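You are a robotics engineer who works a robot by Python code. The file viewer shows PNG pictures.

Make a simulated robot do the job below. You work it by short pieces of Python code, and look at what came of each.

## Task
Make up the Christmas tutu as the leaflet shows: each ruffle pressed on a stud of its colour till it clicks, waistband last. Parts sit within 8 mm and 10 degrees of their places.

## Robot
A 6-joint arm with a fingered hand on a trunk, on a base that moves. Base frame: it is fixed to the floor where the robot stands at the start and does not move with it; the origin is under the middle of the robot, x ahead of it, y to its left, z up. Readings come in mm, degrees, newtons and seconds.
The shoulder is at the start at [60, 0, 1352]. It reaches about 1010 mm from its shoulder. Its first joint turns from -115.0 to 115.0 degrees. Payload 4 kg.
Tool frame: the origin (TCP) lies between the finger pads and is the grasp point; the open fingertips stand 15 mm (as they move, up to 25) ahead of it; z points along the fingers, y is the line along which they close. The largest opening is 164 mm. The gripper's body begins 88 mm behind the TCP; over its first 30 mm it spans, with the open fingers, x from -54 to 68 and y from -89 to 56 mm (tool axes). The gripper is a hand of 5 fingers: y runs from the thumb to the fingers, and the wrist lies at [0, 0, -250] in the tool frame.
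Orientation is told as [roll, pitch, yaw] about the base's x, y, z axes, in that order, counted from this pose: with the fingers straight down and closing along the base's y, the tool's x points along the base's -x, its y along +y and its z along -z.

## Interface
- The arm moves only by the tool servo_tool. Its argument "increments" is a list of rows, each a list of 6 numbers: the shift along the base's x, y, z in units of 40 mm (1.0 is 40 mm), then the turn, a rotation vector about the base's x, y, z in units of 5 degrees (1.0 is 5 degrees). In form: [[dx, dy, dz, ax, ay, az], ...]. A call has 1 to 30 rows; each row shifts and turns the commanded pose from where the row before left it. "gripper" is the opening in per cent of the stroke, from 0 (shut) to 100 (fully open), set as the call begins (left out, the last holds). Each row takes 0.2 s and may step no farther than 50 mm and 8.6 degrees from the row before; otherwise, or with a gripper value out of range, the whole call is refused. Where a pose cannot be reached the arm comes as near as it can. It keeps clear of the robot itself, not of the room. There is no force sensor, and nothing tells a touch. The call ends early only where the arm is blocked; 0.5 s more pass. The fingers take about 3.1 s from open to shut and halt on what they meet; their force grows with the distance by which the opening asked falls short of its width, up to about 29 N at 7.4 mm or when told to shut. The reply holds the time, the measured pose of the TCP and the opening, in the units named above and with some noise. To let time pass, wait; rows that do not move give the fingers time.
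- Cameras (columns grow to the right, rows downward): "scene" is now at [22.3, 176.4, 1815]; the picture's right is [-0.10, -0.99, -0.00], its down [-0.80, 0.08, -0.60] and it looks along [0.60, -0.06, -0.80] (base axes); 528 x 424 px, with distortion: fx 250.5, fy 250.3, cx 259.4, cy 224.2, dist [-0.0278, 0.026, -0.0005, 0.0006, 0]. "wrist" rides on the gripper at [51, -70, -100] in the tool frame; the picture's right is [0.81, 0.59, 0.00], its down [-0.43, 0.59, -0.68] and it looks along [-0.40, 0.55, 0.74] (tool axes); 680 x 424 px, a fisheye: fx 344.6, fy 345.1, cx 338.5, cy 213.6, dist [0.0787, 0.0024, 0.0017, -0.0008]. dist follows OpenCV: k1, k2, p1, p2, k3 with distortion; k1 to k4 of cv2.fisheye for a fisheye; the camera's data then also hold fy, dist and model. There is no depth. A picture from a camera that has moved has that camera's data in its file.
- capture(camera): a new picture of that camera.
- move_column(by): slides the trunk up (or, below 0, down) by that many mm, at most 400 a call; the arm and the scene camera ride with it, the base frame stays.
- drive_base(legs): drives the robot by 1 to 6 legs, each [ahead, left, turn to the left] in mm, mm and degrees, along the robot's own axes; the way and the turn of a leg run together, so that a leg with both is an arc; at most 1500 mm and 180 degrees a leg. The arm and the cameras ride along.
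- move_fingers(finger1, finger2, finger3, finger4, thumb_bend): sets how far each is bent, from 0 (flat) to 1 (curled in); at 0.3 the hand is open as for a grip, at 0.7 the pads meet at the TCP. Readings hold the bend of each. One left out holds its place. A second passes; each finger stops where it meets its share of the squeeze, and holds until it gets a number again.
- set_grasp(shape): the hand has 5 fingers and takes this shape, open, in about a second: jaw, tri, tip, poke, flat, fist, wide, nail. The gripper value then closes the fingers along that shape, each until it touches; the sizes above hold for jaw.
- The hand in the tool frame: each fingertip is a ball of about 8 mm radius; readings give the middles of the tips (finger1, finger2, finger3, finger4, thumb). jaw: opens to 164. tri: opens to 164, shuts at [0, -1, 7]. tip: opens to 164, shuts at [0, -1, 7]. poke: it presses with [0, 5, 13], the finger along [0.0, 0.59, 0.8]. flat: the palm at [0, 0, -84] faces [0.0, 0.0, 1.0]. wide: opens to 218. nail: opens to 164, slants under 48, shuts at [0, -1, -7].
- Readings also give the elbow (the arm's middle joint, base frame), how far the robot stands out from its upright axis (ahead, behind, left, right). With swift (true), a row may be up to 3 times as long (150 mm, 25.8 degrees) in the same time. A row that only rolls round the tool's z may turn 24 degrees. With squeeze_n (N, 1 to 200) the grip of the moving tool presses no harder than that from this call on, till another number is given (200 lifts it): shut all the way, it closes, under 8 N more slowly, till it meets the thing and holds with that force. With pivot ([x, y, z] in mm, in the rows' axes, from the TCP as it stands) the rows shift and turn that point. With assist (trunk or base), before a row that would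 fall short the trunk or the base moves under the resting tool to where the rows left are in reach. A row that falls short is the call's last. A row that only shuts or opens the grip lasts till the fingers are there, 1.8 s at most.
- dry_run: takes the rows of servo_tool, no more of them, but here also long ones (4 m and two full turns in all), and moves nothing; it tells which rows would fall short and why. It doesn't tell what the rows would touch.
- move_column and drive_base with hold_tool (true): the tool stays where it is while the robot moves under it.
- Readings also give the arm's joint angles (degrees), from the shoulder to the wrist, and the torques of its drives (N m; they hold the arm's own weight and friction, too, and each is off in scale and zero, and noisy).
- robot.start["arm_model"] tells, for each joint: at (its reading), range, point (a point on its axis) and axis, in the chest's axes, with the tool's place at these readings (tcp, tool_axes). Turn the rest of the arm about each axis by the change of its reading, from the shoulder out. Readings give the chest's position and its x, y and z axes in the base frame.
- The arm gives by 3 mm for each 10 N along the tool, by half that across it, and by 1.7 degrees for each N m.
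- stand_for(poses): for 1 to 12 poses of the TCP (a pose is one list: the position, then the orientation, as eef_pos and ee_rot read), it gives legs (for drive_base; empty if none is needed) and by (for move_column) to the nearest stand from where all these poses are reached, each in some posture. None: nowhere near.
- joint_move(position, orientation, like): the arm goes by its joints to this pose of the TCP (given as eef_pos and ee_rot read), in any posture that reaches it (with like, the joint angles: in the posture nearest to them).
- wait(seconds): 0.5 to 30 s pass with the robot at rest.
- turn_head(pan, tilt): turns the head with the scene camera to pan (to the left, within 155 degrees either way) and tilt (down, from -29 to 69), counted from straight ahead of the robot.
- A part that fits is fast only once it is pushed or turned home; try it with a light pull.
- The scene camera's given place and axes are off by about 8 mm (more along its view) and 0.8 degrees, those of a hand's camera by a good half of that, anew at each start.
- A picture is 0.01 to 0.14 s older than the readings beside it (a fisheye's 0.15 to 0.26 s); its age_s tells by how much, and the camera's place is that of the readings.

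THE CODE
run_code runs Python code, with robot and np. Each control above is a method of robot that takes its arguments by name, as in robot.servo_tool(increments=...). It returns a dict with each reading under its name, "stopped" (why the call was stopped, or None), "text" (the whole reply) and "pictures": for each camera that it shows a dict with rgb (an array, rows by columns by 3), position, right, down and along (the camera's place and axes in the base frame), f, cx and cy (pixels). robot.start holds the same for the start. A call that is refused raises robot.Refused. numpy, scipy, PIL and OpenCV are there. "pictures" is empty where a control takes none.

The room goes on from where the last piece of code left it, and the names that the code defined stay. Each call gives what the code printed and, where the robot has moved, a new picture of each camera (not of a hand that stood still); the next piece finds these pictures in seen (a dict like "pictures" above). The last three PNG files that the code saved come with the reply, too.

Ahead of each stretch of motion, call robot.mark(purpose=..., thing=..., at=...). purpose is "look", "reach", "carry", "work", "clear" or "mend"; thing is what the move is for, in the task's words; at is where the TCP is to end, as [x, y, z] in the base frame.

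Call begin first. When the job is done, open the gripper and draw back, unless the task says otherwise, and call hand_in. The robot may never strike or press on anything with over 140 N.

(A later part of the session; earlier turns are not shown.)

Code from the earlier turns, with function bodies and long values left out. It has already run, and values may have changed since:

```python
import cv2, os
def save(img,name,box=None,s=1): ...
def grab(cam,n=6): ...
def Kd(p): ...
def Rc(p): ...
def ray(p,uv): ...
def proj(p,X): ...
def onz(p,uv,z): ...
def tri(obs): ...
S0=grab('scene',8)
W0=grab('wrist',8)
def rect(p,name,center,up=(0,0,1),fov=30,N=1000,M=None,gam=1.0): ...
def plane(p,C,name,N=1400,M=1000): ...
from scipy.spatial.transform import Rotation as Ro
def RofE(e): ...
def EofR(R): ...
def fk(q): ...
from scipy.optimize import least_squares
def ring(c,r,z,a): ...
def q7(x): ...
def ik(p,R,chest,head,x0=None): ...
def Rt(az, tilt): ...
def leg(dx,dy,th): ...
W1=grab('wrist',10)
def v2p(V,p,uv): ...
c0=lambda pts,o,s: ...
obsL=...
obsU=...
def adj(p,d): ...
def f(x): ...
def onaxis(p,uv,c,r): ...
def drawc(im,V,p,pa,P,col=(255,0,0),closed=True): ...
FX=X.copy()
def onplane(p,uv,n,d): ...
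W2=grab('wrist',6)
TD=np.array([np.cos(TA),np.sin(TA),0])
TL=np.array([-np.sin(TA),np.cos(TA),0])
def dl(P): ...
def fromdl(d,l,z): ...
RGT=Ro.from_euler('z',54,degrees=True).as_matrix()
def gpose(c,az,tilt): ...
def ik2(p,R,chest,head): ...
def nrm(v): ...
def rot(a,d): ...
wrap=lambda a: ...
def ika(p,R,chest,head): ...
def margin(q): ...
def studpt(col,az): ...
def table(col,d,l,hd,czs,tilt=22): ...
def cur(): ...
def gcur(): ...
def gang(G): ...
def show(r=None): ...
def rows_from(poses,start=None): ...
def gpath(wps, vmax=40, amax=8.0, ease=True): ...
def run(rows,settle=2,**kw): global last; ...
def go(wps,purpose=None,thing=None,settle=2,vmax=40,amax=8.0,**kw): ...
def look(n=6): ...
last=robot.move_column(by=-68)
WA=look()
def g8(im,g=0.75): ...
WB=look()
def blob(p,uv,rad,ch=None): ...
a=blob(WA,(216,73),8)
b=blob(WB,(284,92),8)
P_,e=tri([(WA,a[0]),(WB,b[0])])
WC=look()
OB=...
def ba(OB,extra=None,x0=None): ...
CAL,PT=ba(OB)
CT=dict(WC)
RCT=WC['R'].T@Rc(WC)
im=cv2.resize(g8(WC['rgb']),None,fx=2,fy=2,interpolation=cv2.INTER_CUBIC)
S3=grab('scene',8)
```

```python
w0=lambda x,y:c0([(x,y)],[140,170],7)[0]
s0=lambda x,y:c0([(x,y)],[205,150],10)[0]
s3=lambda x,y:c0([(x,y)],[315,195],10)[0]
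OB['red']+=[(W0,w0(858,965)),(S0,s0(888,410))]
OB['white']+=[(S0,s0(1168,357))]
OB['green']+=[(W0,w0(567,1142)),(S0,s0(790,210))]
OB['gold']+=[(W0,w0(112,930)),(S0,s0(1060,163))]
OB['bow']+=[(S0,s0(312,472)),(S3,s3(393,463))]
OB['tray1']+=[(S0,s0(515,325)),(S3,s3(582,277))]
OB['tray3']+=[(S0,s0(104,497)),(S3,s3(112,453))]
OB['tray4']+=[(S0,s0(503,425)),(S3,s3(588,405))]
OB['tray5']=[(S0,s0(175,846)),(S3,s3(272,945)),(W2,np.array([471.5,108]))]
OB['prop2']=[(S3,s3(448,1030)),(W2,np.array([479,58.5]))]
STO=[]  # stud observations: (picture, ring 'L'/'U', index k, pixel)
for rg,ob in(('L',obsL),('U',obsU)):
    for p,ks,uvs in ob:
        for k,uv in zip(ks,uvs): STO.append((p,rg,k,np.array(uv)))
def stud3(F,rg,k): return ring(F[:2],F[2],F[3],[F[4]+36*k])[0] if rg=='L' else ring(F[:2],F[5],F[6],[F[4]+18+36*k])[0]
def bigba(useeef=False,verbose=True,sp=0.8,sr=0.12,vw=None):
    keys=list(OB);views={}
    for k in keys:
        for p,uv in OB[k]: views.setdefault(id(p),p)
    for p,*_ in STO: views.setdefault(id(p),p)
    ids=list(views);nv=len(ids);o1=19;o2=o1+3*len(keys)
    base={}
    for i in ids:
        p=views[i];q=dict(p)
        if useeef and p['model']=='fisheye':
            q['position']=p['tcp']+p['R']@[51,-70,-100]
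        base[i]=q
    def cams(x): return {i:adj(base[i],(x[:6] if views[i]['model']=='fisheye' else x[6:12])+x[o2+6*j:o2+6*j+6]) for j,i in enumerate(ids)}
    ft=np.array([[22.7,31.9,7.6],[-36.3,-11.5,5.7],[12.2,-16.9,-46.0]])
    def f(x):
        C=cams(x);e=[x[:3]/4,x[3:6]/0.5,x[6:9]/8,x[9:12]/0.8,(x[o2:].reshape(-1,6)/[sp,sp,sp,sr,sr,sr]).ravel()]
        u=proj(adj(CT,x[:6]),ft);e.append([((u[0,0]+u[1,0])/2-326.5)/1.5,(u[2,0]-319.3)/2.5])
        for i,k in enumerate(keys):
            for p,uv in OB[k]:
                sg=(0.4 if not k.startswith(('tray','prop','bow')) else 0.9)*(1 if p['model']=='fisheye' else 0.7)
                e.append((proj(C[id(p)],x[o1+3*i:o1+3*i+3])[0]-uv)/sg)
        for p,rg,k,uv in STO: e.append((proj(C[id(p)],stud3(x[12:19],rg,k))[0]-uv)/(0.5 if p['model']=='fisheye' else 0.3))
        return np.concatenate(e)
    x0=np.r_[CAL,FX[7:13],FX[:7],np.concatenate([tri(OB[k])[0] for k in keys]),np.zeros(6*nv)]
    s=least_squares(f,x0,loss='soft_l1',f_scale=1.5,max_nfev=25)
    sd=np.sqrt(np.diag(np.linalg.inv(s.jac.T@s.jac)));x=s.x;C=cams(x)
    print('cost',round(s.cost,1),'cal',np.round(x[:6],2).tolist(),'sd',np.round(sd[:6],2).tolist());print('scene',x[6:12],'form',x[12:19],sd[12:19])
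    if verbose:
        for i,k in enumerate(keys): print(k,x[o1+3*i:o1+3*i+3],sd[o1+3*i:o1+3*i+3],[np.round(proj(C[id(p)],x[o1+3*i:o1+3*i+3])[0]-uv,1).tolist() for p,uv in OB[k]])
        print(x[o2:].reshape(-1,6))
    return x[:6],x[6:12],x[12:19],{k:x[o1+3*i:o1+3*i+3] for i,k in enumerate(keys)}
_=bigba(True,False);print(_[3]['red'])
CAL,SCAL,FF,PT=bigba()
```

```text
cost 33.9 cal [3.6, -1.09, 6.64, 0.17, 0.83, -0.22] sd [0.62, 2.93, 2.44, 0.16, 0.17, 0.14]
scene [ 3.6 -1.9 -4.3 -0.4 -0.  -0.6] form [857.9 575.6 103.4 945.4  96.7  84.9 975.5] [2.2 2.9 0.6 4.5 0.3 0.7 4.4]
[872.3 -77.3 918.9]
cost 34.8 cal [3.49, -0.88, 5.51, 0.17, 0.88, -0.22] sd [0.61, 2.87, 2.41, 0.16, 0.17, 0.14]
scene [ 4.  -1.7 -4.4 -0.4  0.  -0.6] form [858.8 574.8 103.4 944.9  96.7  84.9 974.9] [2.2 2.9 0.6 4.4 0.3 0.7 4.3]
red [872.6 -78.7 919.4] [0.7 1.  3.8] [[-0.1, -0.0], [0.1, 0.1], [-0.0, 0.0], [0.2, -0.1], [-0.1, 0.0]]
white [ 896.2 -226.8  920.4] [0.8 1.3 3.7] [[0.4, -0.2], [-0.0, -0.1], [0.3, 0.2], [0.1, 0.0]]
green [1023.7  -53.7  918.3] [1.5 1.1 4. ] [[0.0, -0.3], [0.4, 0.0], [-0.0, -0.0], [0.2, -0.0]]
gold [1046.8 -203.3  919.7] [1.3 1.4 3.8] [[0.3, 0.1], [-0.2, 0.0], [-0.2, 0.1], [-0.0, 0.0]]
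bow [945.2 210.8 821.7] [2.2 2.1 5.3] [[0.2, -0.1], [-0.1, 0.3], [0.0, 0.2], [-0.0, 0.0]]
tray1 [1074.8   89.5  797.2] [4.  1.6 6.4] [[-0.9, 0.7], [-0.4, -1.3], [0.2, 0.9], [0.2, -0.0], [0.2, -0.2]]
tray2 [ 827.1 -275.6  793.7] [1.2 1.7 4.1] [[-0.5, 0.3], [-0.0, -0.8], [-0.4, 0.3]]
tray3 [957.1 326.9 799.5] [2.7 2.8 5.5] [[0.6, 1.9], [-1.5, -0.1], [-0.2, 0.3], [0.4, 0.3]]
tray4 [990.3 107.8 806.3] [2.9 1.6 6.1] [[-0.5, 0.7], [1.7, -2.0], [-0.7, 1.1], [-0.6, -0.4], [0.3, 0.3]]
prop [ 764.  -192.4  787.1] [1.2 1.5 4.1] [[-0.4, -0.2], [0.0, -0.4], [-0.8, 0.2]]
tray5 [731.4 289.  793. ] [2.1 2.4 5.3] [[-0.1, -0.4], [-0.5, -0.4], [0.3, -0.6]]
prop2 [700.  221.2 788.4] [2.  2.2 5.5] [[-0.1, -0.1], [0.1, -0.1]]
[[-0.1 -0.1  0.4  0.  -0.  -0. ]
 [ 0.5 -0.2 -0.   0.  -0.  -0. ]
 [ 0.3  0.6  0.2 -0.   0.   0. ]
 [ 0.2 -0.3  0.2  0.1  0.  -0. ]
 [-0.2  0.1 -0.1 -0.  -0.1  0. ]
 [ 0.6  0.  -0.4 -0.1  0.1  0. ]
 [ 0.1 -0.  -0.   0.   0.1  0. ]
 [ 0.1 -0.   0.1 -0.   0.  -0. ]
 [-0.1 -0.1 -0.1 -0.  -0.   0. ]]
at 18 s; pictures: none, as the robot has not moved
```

```python
def A(p): return adj(p,CAL if p['model']=='fisheye' else SCAL)
def ortho(p,c,ex,ey,w,h,s=8,grid=10,g=0.75):
    u,v=np.meshgrid((np.arange(int(w*s))-w*s/2)/s,(np.arange(int(h*s))-h*s/2)/s)
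    Xp=np.array(c)+u[...,None]*np.array(ex)+v[...,None]*np.array(ey)
    uv=proj(A(p),Xp.reshape(-1,3)).reshape(*u.shape,2).astype(np.float32)
    im=g8(cv2.remap(p['rgb'],uv[...,0],uv[...,1],cv2.INTER_CUBIC),g).copy()
    if grid:
        for a in np.arange(-(w//2//grid)*grid,w/2,grid):
            for b in np.arange(-(h//2//grid)*grid,h/2,grid):
                cv2.drawMarker(im,(int(a*s+w*s/2),int(b*s+h*s/2)),(0,255,255),cv2.MARKER_CROSS,9 if (a or b) else 25,1)
    return im
UP=np.array([0,0,1.])
save(np.hstack([ortho(p,PT['red'],TD,-TL,60,70) for p in (WA,WB,WC)]),'a.png')
save(np.hstack([ortho(W0,PT['white']-12*TD-[0,0,50],-TL,-UP,90,170,5),ortho(W0,PT['red']-12*TL-[0,0,50],TD,-UP,90,170,5),ortho(WA,PT['green']-12*TD-[0,0,50],-TL,-UP,90,170,5)]),'b.png')
save(ortho(WA,PT['red']-12*TD-[0,0,30],-TL,-UP,70,90,10),'c.png')
```

```text
at 18 s; pictures: a.png, b.png, c.png
```

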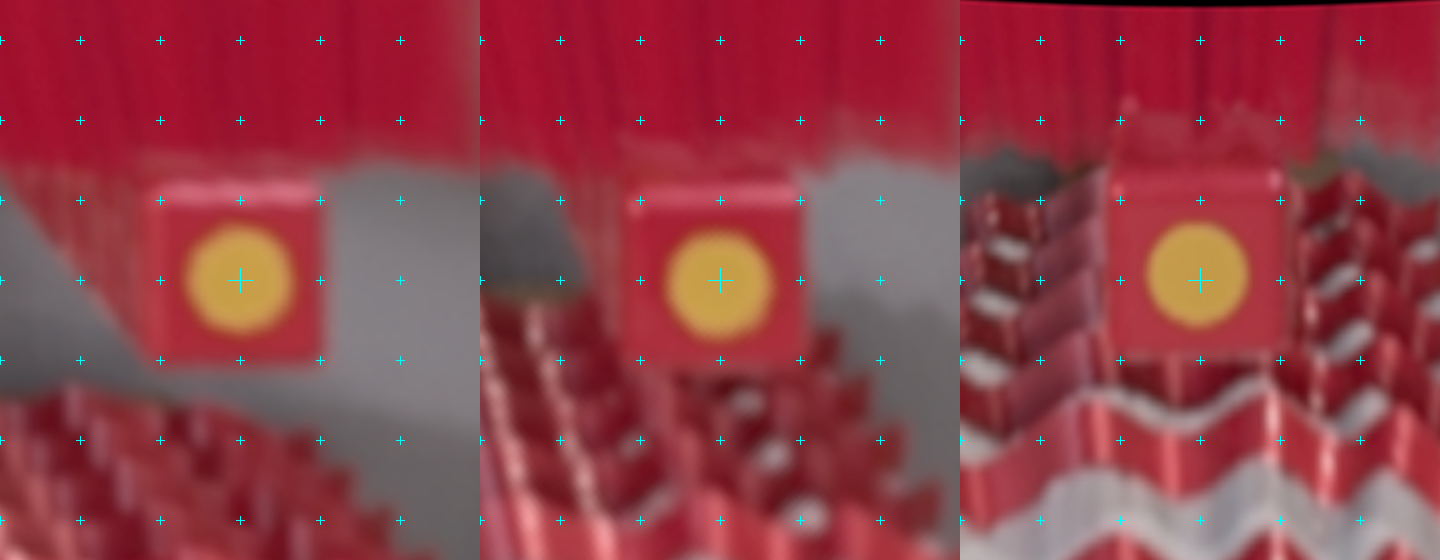

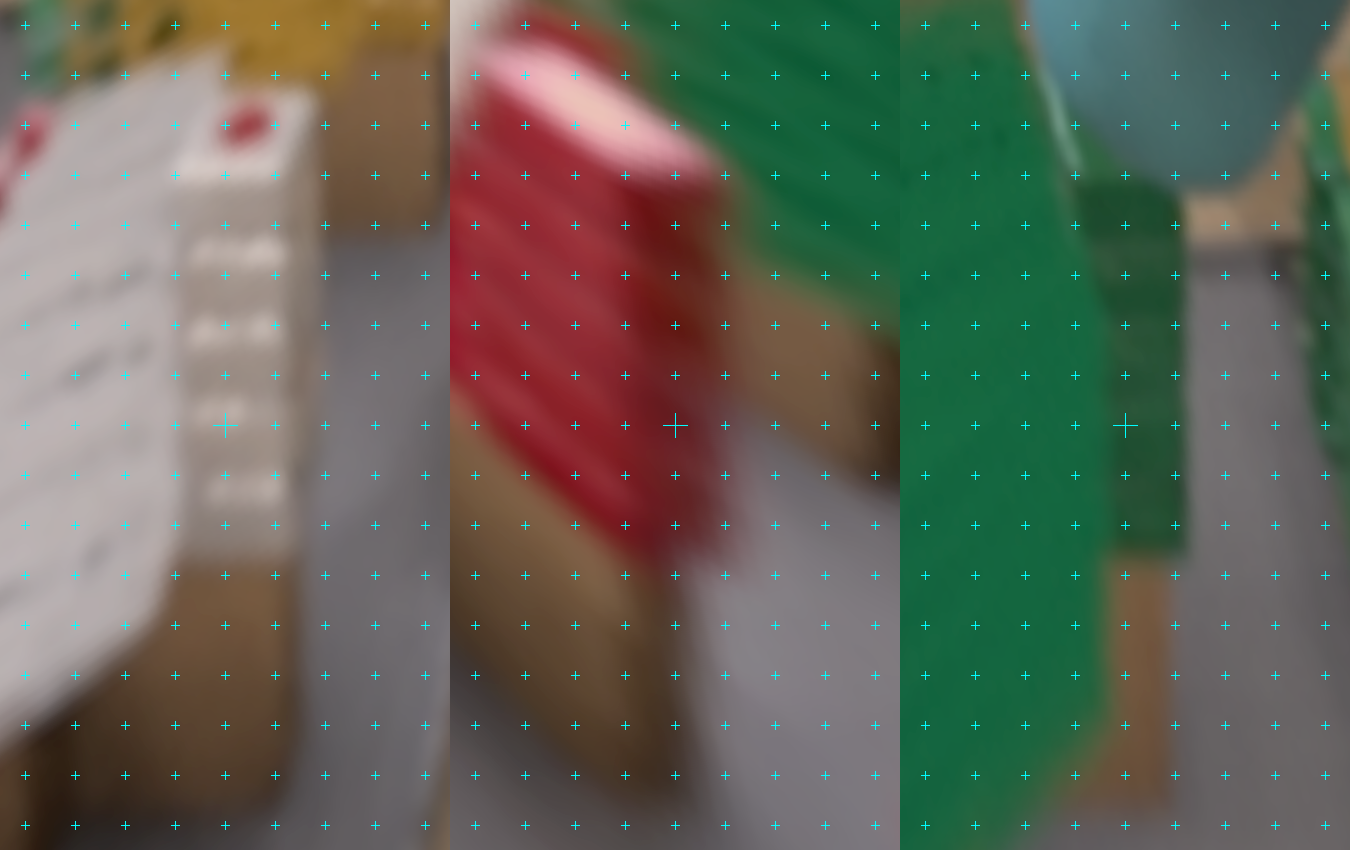

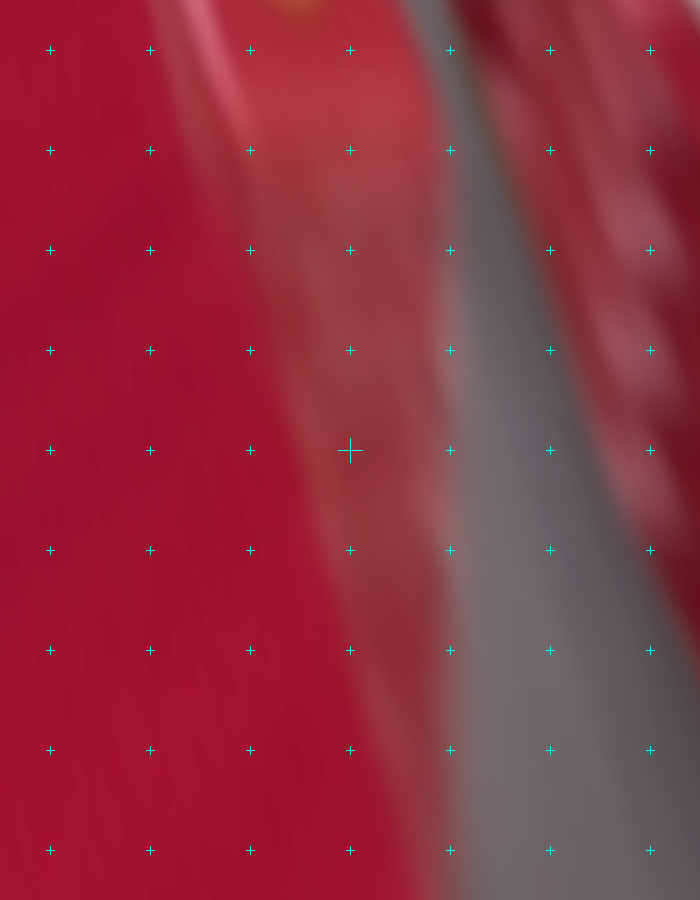

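```python
GP=np.array([-6.3,0.4,6.6])
TILT=22.
pk=PT['red']-[0,0,5]
robot.mark(purpose='reach',thing='red ruffle',at=[float(v) for v in gpose(pk,98.15,TILT)[0]])
last=robot.move_fingers(finger1=0.0,finger2=0.6,finger4=0.6,thumb_bend=0.0)
go([(pk+[0,0,32],98.15,TILT)],settle=3);show();print(np.array(last['fingertips'])@RGT.T)
WD=look()
save(g8(WD['rgb']),'b.png',None,2)
uv=proj(A(WD),PT['red'])[0];b=blob(WD,uv,14);print(uv,b)
```

```text
t 20.4 stop None pinch [874.  -78.7 945.8] az,tilt,roll [98.2 21.7 -0.1] q [50.0, 56.6, 0.0, 79.2, -28.5, 30.2, 27.0] bend [0.08, 0.6, 1.0, 0.6, 0.08] open 127.2
[[ 94.2  68.4  -9.8]
 [ -8.8  27.7   7. ]
 [ 20.8  -0.1 -46. ]
 [ -8.  -26.8   6.8]
 [101.2 -73.8 -17.3]]
[321.9 153.3] (array([323. , 150.2]), np.float64(11.310892562209279))
at 20 s; pictures: scene, wrist, b.png
```

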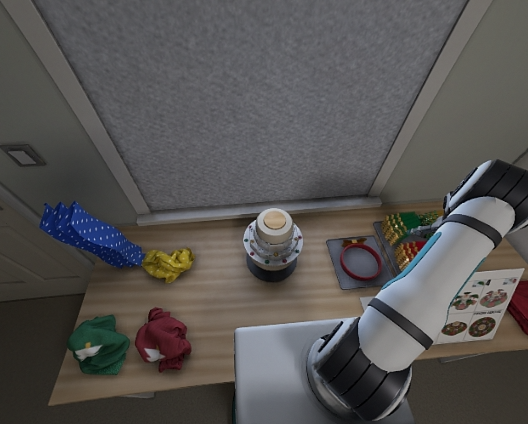

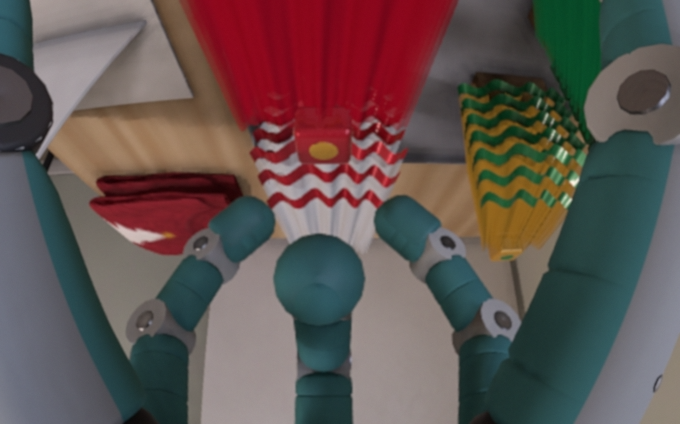

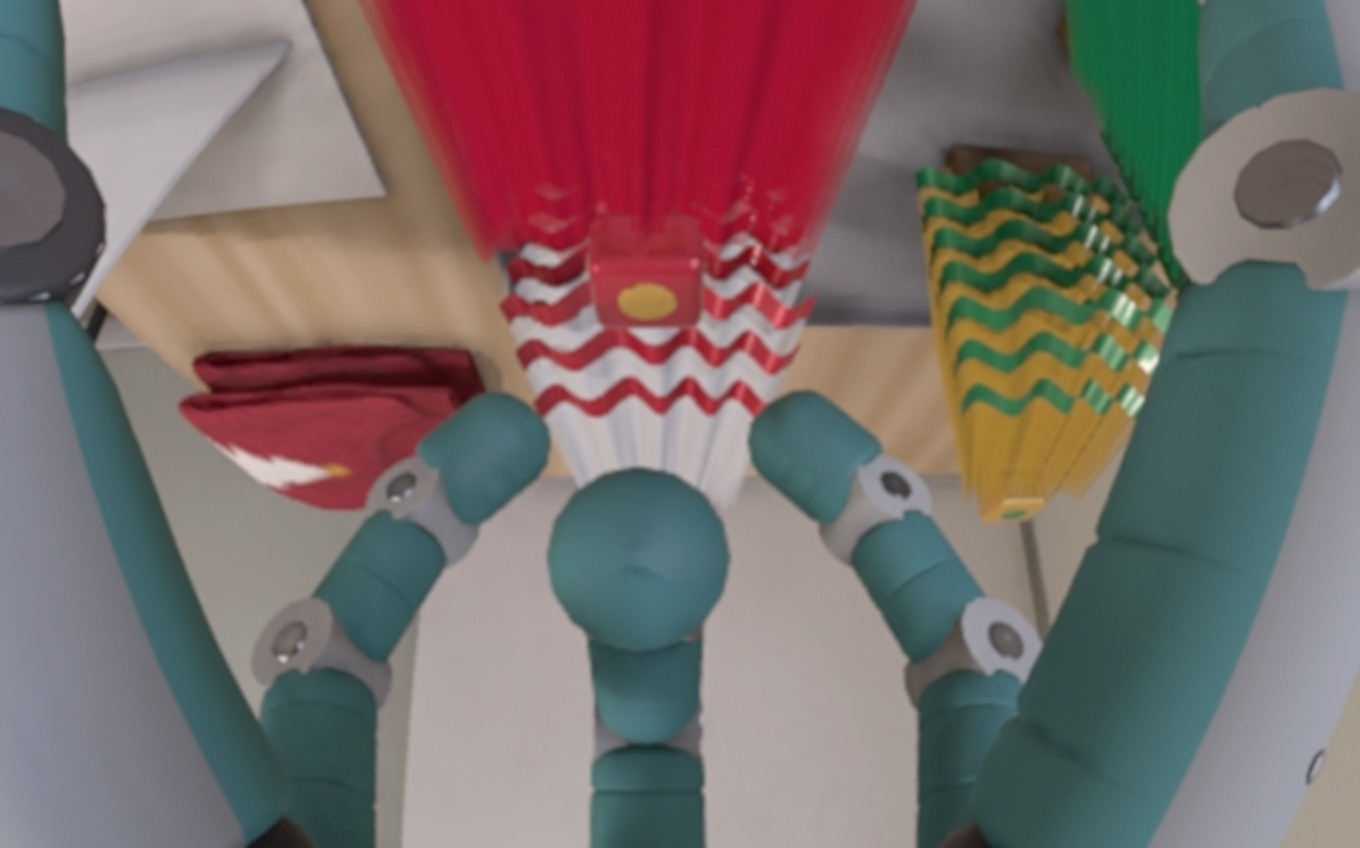

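```python
OB['red'].append((WD,b[0]));OB['gold'].append((WD,blob(WD,(507,257),4)[0]));OB['prop'].append((WD,np.array([193.5,98])))
print(OB['gold'][-1][1])
print(WD['R'].T@(WD['position']-WD['tcp']))
_=bigba(True,False);print(_[3]['red'])
CAL,SCAL,FF,PT=bigba()
print(proj(adj(CT,CAL),last['fingertips']))
save(np.hstack([ortho(p,PT['red'],TD,-TL,80,70) for p in (WC,WD)]),'a.png')
```

```text
[506.6 257.1]
[ 51.1 -69.2 -98.6]
cost 34.6 cal [3.52, -0.97, 6.41, 0.13, 0.85, -0.2] sd [0.6, 2.79, 2.2, 0.15, 0.16, 0.14]
scene [ 3.6 -2.2 -4.5 -0.4 -0.  -0.6] form [857.9 575.6 103.3 946.1  96.7  84.8 976.1] [2.2 2.9 0.6 4.1 0.3 0.7 4. ]
[872.2 -77.1 919.6]
cost 36.3 cal [3.4, -1.4, 6.29, 0.18, 0.89, -0.19] sd [0.59, 2.81, 2.21, 0.15, 0.16, 0.14]
scene [ 3.9 -1.5 -3.9 -0.4  0.  -0.6] form [858.9 575.  103.4 944.   96.7  84.9 974.1] [2.2 2.8 0.6 4.1 0.3 0.7 4.1]
red [872.8 -78.6 918.2] [0.6 0.9 3.4] [[-0.1, -0.1], [0.1, 0.0], [-0.0, 0.0], [0.3, 0.0], [-0.0, 0.0], [0.0, -0.0]]
white [ 896.5 -226.9  919. ] [0.8 1.2 3.4] [[0.4, -0.2], [-0.0, -0.1], [0.2, 0.3], [0.1, 0.0]]
green [1024.2  -53.7  916.8] [1.4 1.1 3.6] [[-0.0, -0.3], [0.3, -0.0], [-0.0, -0.0], [0.2, -0.0]]
gold [1047.6 -203.6  917.9] [1.2 1.4 3.5] [[0.3, 0.1], [-0.1, -0.1], [-0.3, -0.0], [-0.0, 0.0], [-0.1, 0.2]]
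bow [945.4 211.  820.7] [2.2 2.  5.1] [[0.3, -0.1], [-0.1, 0.3], [0.0, 0.2], [-0.0, 0.0]]
tray1 [1074.9   89.6  796.1] [3.9 1.6 6.2] [[-0.9, 0.7], [-0.4, -1.4], [0.2, 1.0], [0.2, -0.1], [0.2, -0.2]]
tray2 [ 827.4 -275.7  792.1] [1.1 1.7 3.7] [[-0.5, 0.3], [-0.1, -0.8], [-0.4, 0.3]]
tray3 [957.3 327.1 798.5] [2.6 2.8 5.3] [[0.7, 1.9], [-1.5, -0.1], [-0.2, 0.3], [0.4, 0.3]]
tray4 [990.5 108.  805.3] [2.8 1.6 6. ] [[-0.5, 0.8], [1.7, -1.9], [-0.7, 1.0], [-0.6, -0.4], [0.3, 0.3]]
prop [ 764.3 -192.5  785.6] [1.1 1.4 3.7] [[-0.3, -0.1], [0.1, -0.4], [-1.0, 0.2], [-0.2, -0.0]]
tray5 [731.5 289.3 792. ] [2.  2.3 5.1] [[-0.1, -0.4], [-0.5, -0.4], [0.3, -0.6]]
prop2 [700.1 221.5 787.4] [2.  2.2 5.4] [[-0.1, -0.1], [0.1, -0.1]]
[[-0.1 -0.1  0.5  0.   0.  -0.1]
 [ 0.6 -0.4  0.1  0.   0.  -0.1]
 [ 0.5  0.2  0.1  0.   0.  -0. ]
 [ 0.1 -0.4  0.1  0.1  0.   0. ]
 [-0.2  0.1 -0.1 -0.  -0.1  0. ]
 [-0.2  0.6  0.  -0.1 -0.1  0.1]
 [ 0.5  0.1 -0.4 -0.1  0.1  0. ]
 [ 0.1 -0.1 -0.   0.   0.1  0. ]
 [ 0.1 -0.   0.1 -0.   0.  -0. ]
 [-0.1 -0.  -0.1 -0.  -0.   0. ]]
[[606.7 -57.9]
 [393.7 213. ]
 [317.6 273. ]
 [257.7 211.5]
 [ -3.1 -73.7]]
at 20 s; pictures: a.png
```

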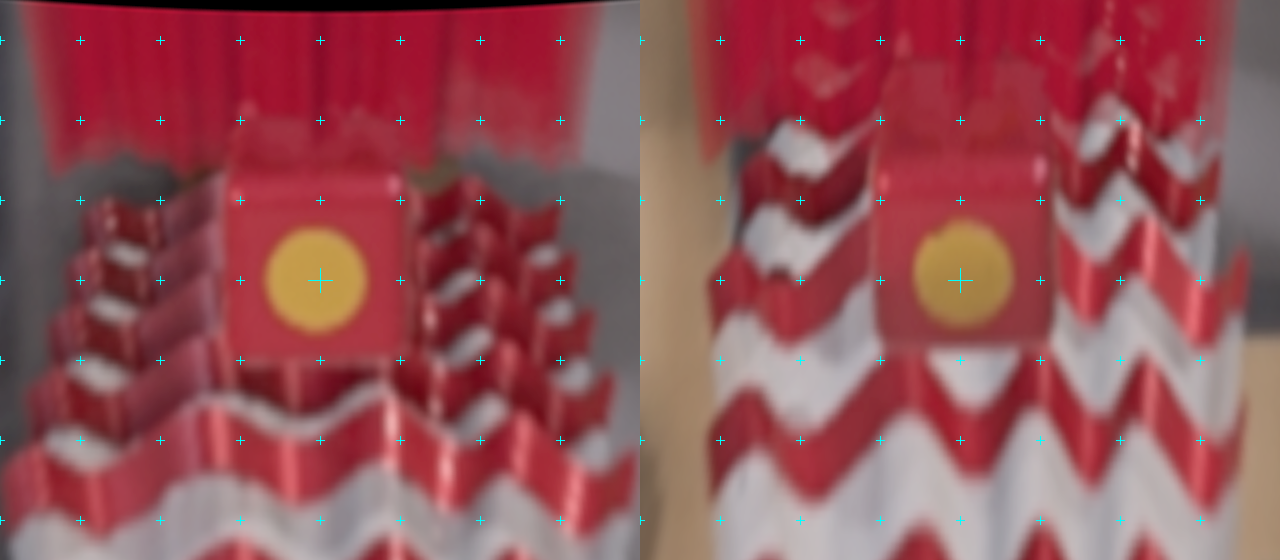

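```python
pk=PT['red']-[0,0,6.3]
go([(pk,99,TILT)],settle=3,vmax=14);show();print(pk)
WE=look()
save(g8(WE['rgb']),'b.png',(200,110,460,310),5)
uv=proj(A(WE),PT['red'])[0];print(uv)
print(WE['R'].T@(WE['position']-WE['tcp']))
```

```text
t 21.9 stop None pinch [872.9 -79.3 912.7] az,tilt,roll [99.2 22.2  0.2] q [50.3, 60.0, 0.0, 78.6, -31.1, 27.0, 29.0] bend [0.08, 0.6, 1.0, 0.6, 0.08] open 127.2
[872.8 -78.6 911.9]
[324.8 222. ]
[ 51.1 -69.8 -99.4]
at 22 s; pictures: scene, wrist, b.png
```

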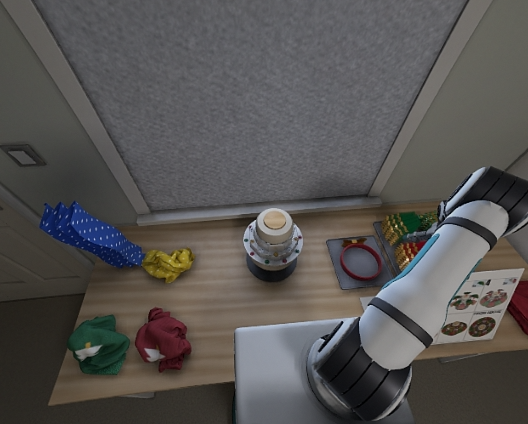

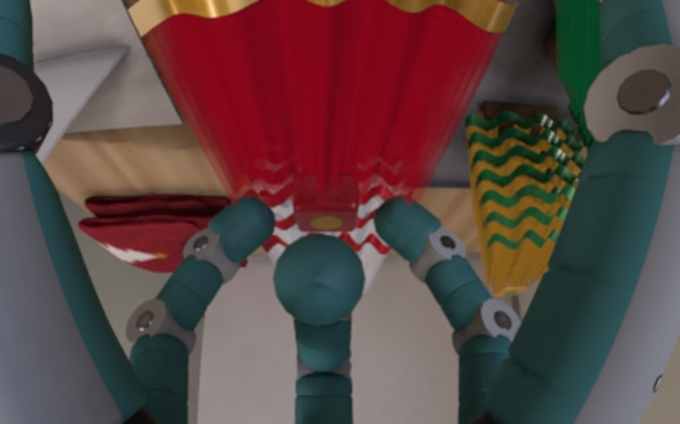

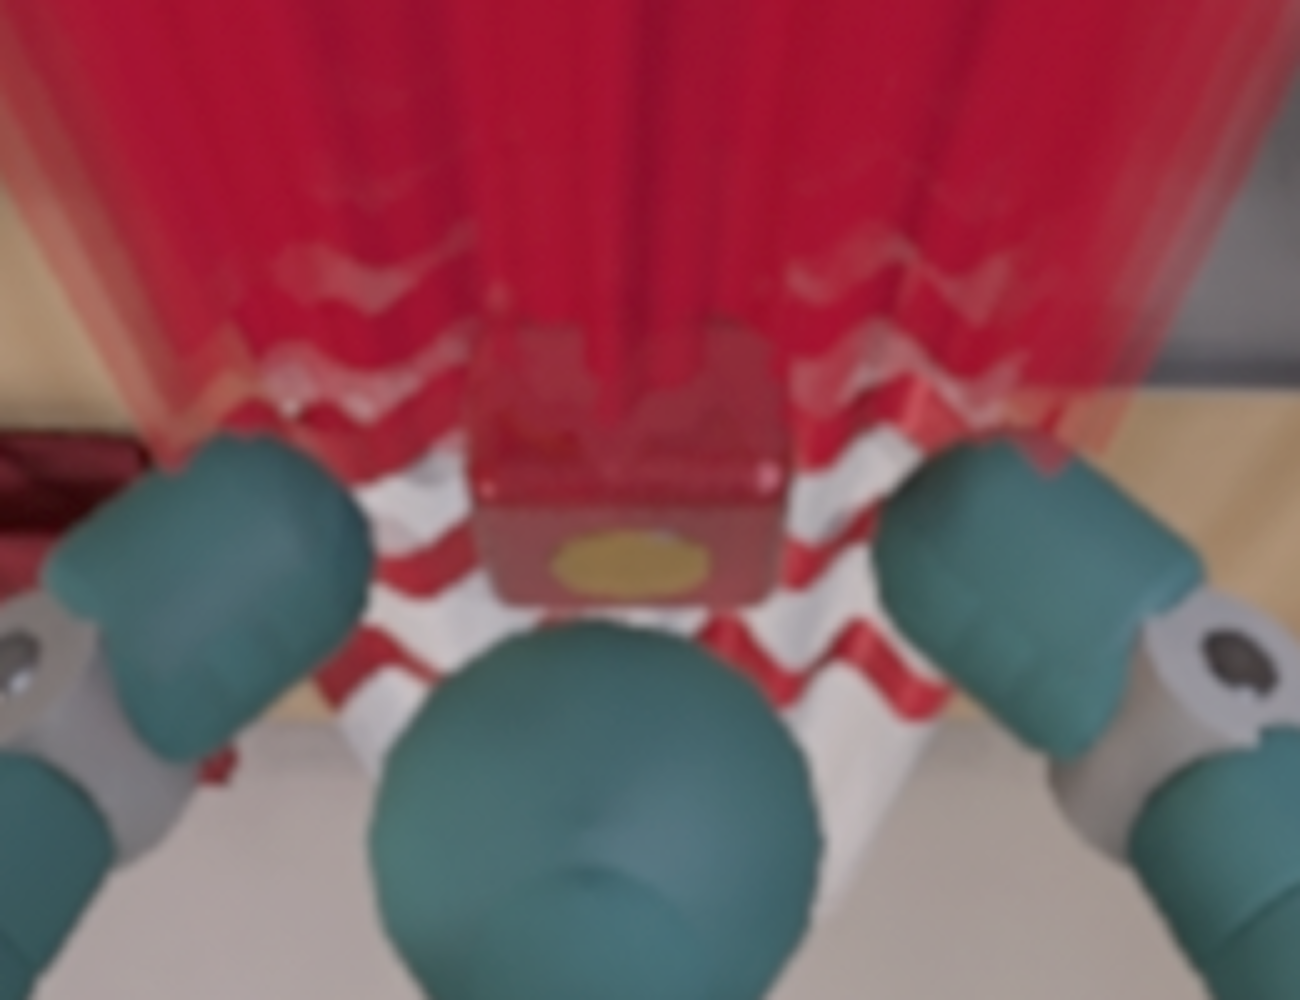

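```python
def rel(d,n=1,settle=2,**kw):
    return run([[*(float(v)/40/n for v in d),0.,0.,0.]]*n,settle,**kw)
def tips(): return np.array(last['fingertips'])[[1,3]]@RGT.T
rel([0,0.4,-1.2],settle=0);show()
last=robot.move_fingers(finger2=0.72,finger4=0.72);show();print(tips())
last=robot.wait(seconds=0.5);show();print(tips())
WF=look()
save(g8(WF['rgb']),'b.png',(200,110,460,310),5)
```

```text
t 22.3 stop None pinch [871.9 -78.3 911.4] az,tilt,roll [99.2 22.2  0.1] q [50.3, 60.2, 0.0, 78.6, -31.2, 26.9, 29.1] bend [0.08, 0.6, 1.0, 0.6, 0.08] open 127.2
t 23.6 stop None pinch [872.8 -78.8 914.4] az,tilt,roll [99.  22.4  0.3] q [50.3, 60.0, 0.0, 78.7, -31.4, 26.8, 29.3] bend [0.08, 0.63, 1.0, 0.63, 0.08] open 127.0
[[ -5.6  17.4  10.9]
 [ -6.2 -18.1  11.5]]
t 24.1 stop None pinch [872.6 -78.7 914.5] az,tilt,roll [99.1 22.3  0.2] q [50.2, 59.9, 0.0, 78.7, -31.4, 26.9, 29.3] bend [0.08, 0.63, 1.0, 0.63, 0.08] open 127.0
[[ -4.3  18.7  10.9]
 [ -5.1 -17.1  11.7]]
at 24 s; pictures: scene, wrist, b.png
```

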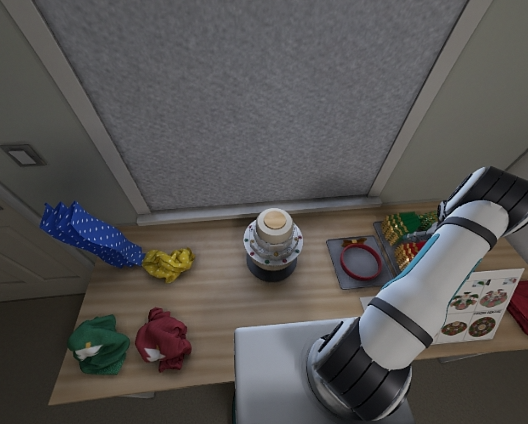

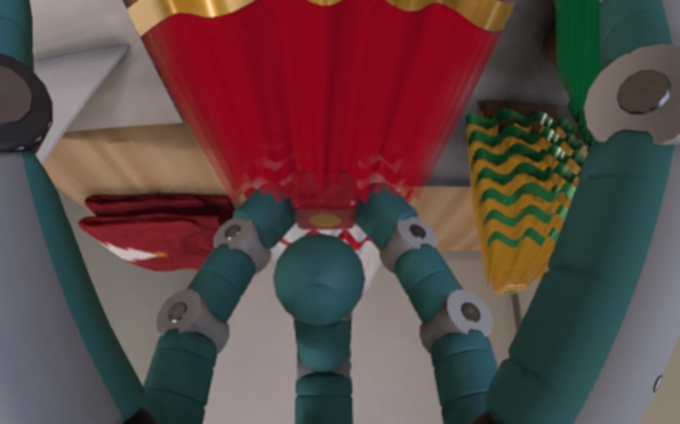

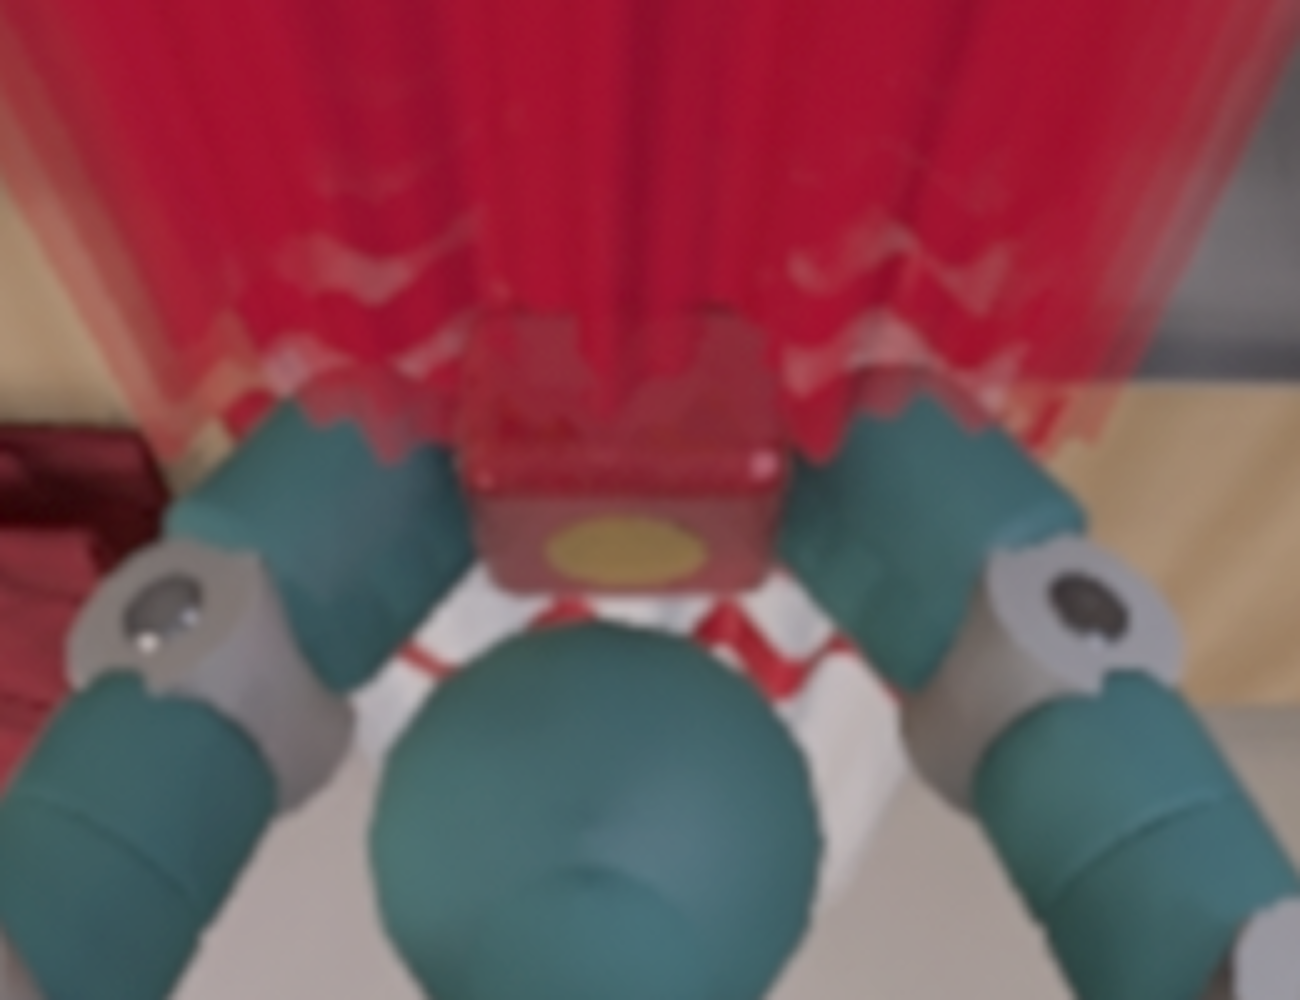

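```python
robot.mark(purpose='carry',thing='red ruffle',at=[float(v) for v in np.array(last['eef_pos'])+[0,0,60]])
run([[0,0,z/40,0,0,0] for z in (6,10,16,18,10)],2);show();print(tips())
WG=look()
save(g8(WG['rgb']),'b.png',None,2)
```

```text
t 25.6 stop None pinch [871.3 -79.3 971.2] az,tilt,roll [99.2 22.2  0.2] q [50.3, 53.3, 0.0, 81.2, -27.5, 30.5, 24.8] bend [0.08, 0.63, 1.0, 0.63, 0.08] open 127.0
[[ -4.2  17.7  10.2]
 [ -5.1 -17.1  11.7]]
at 26 s; pictures: scene, wrist, b.png
```

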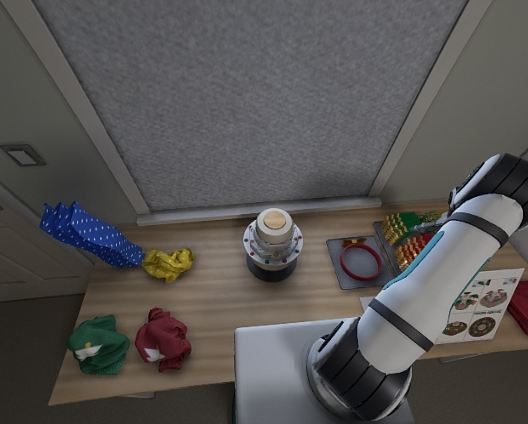

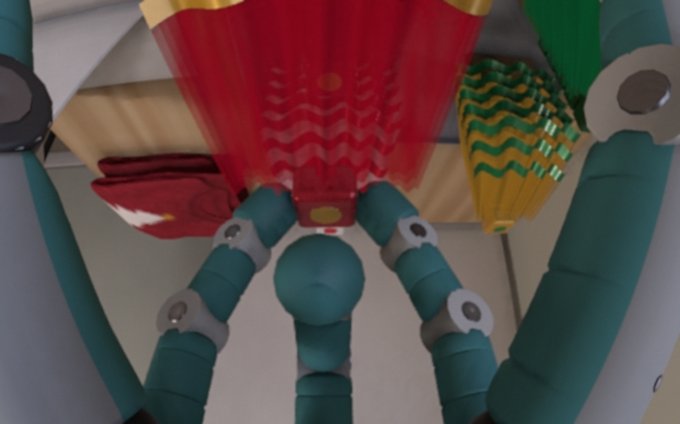

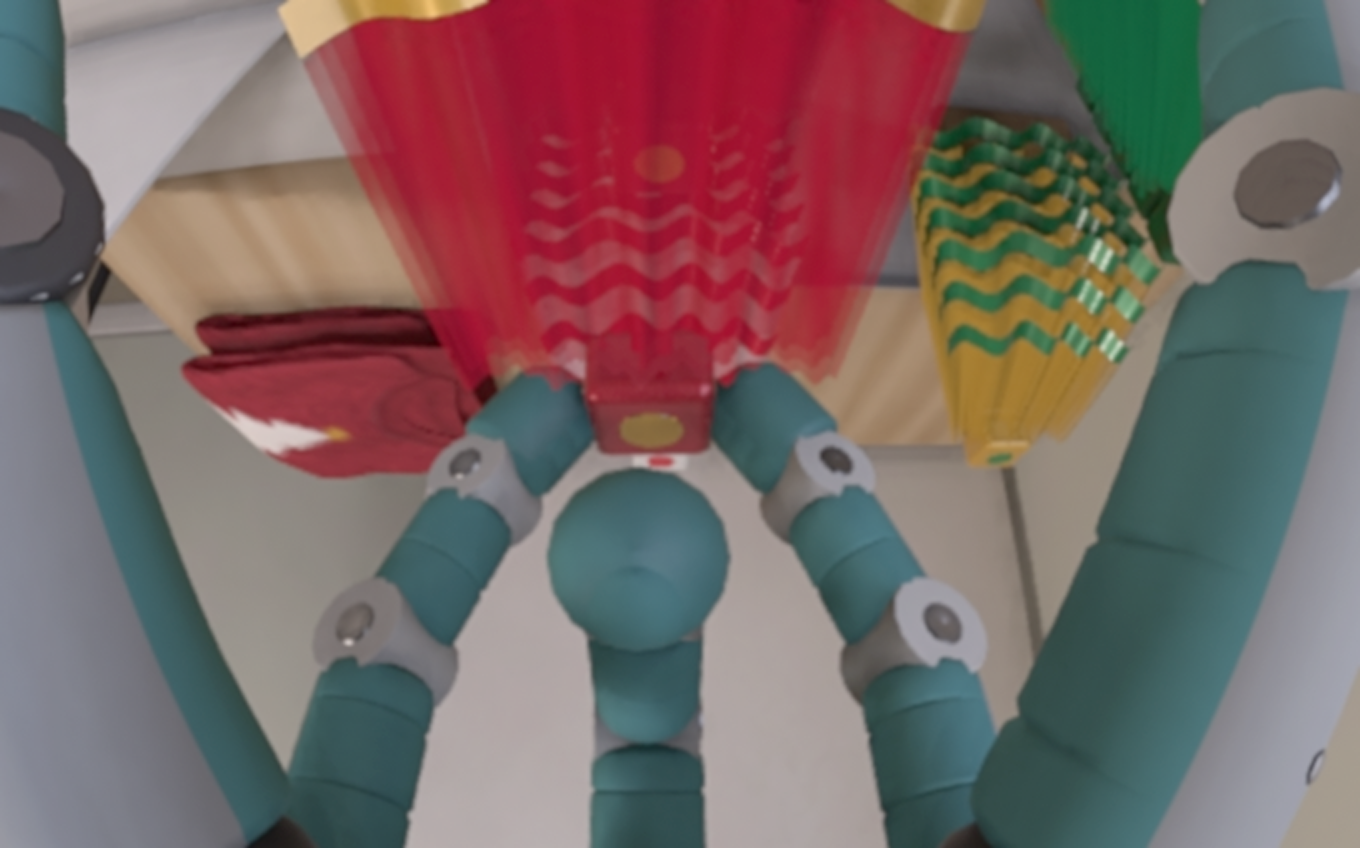

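```python
last=robot.wait(seconds=1.0);show();print(tips())
WH=look()
save(np.vstack([cv2.resize(g8(p['rgb'])[0:70,110:540],None,fx=3.5,fy=3.5,interpolation=cv2.INTER_CUBIC) for p in (WE,WF,WG,WH)]),'a.png')
save(np.hstack([cv2.resize(g8(p['rgb'])[160:240,285:365],None,fx=5,fy=5,interpolation=cv2.INTER_CUBIC) for p in (WE,WF,WG,WH)]),'b.png')
save(np.hstack([cv2.resize(g8(WA['rgb'])[70:130,290:370],None,fx=9,fy=9,interpolation=cv2.INTER_CUBIC),cv2.resize(g8(WB['rgb'])[10:70,370:450],None,fx=9,fy=9,interpolation=cv2.INTER_CUBIC)]),'c.png')
```

```text
t 26.6 stop None pinch [871.2 -79.1 971. ] az,tilt,roll [99.2 22.2  0.2] q [50.3, 53.4, 0.0, 81.3, -27.5, 30.5, 24.9] bend [0.08, 0.63, 1.0, 0.63, 0.08] open 127.0
[[ -4.2  17.7  10.2]
 [ -5.1 -17.1  11.7]]
at 27 s; pictures: scene, wrist, a.png, b.png, c.png
```

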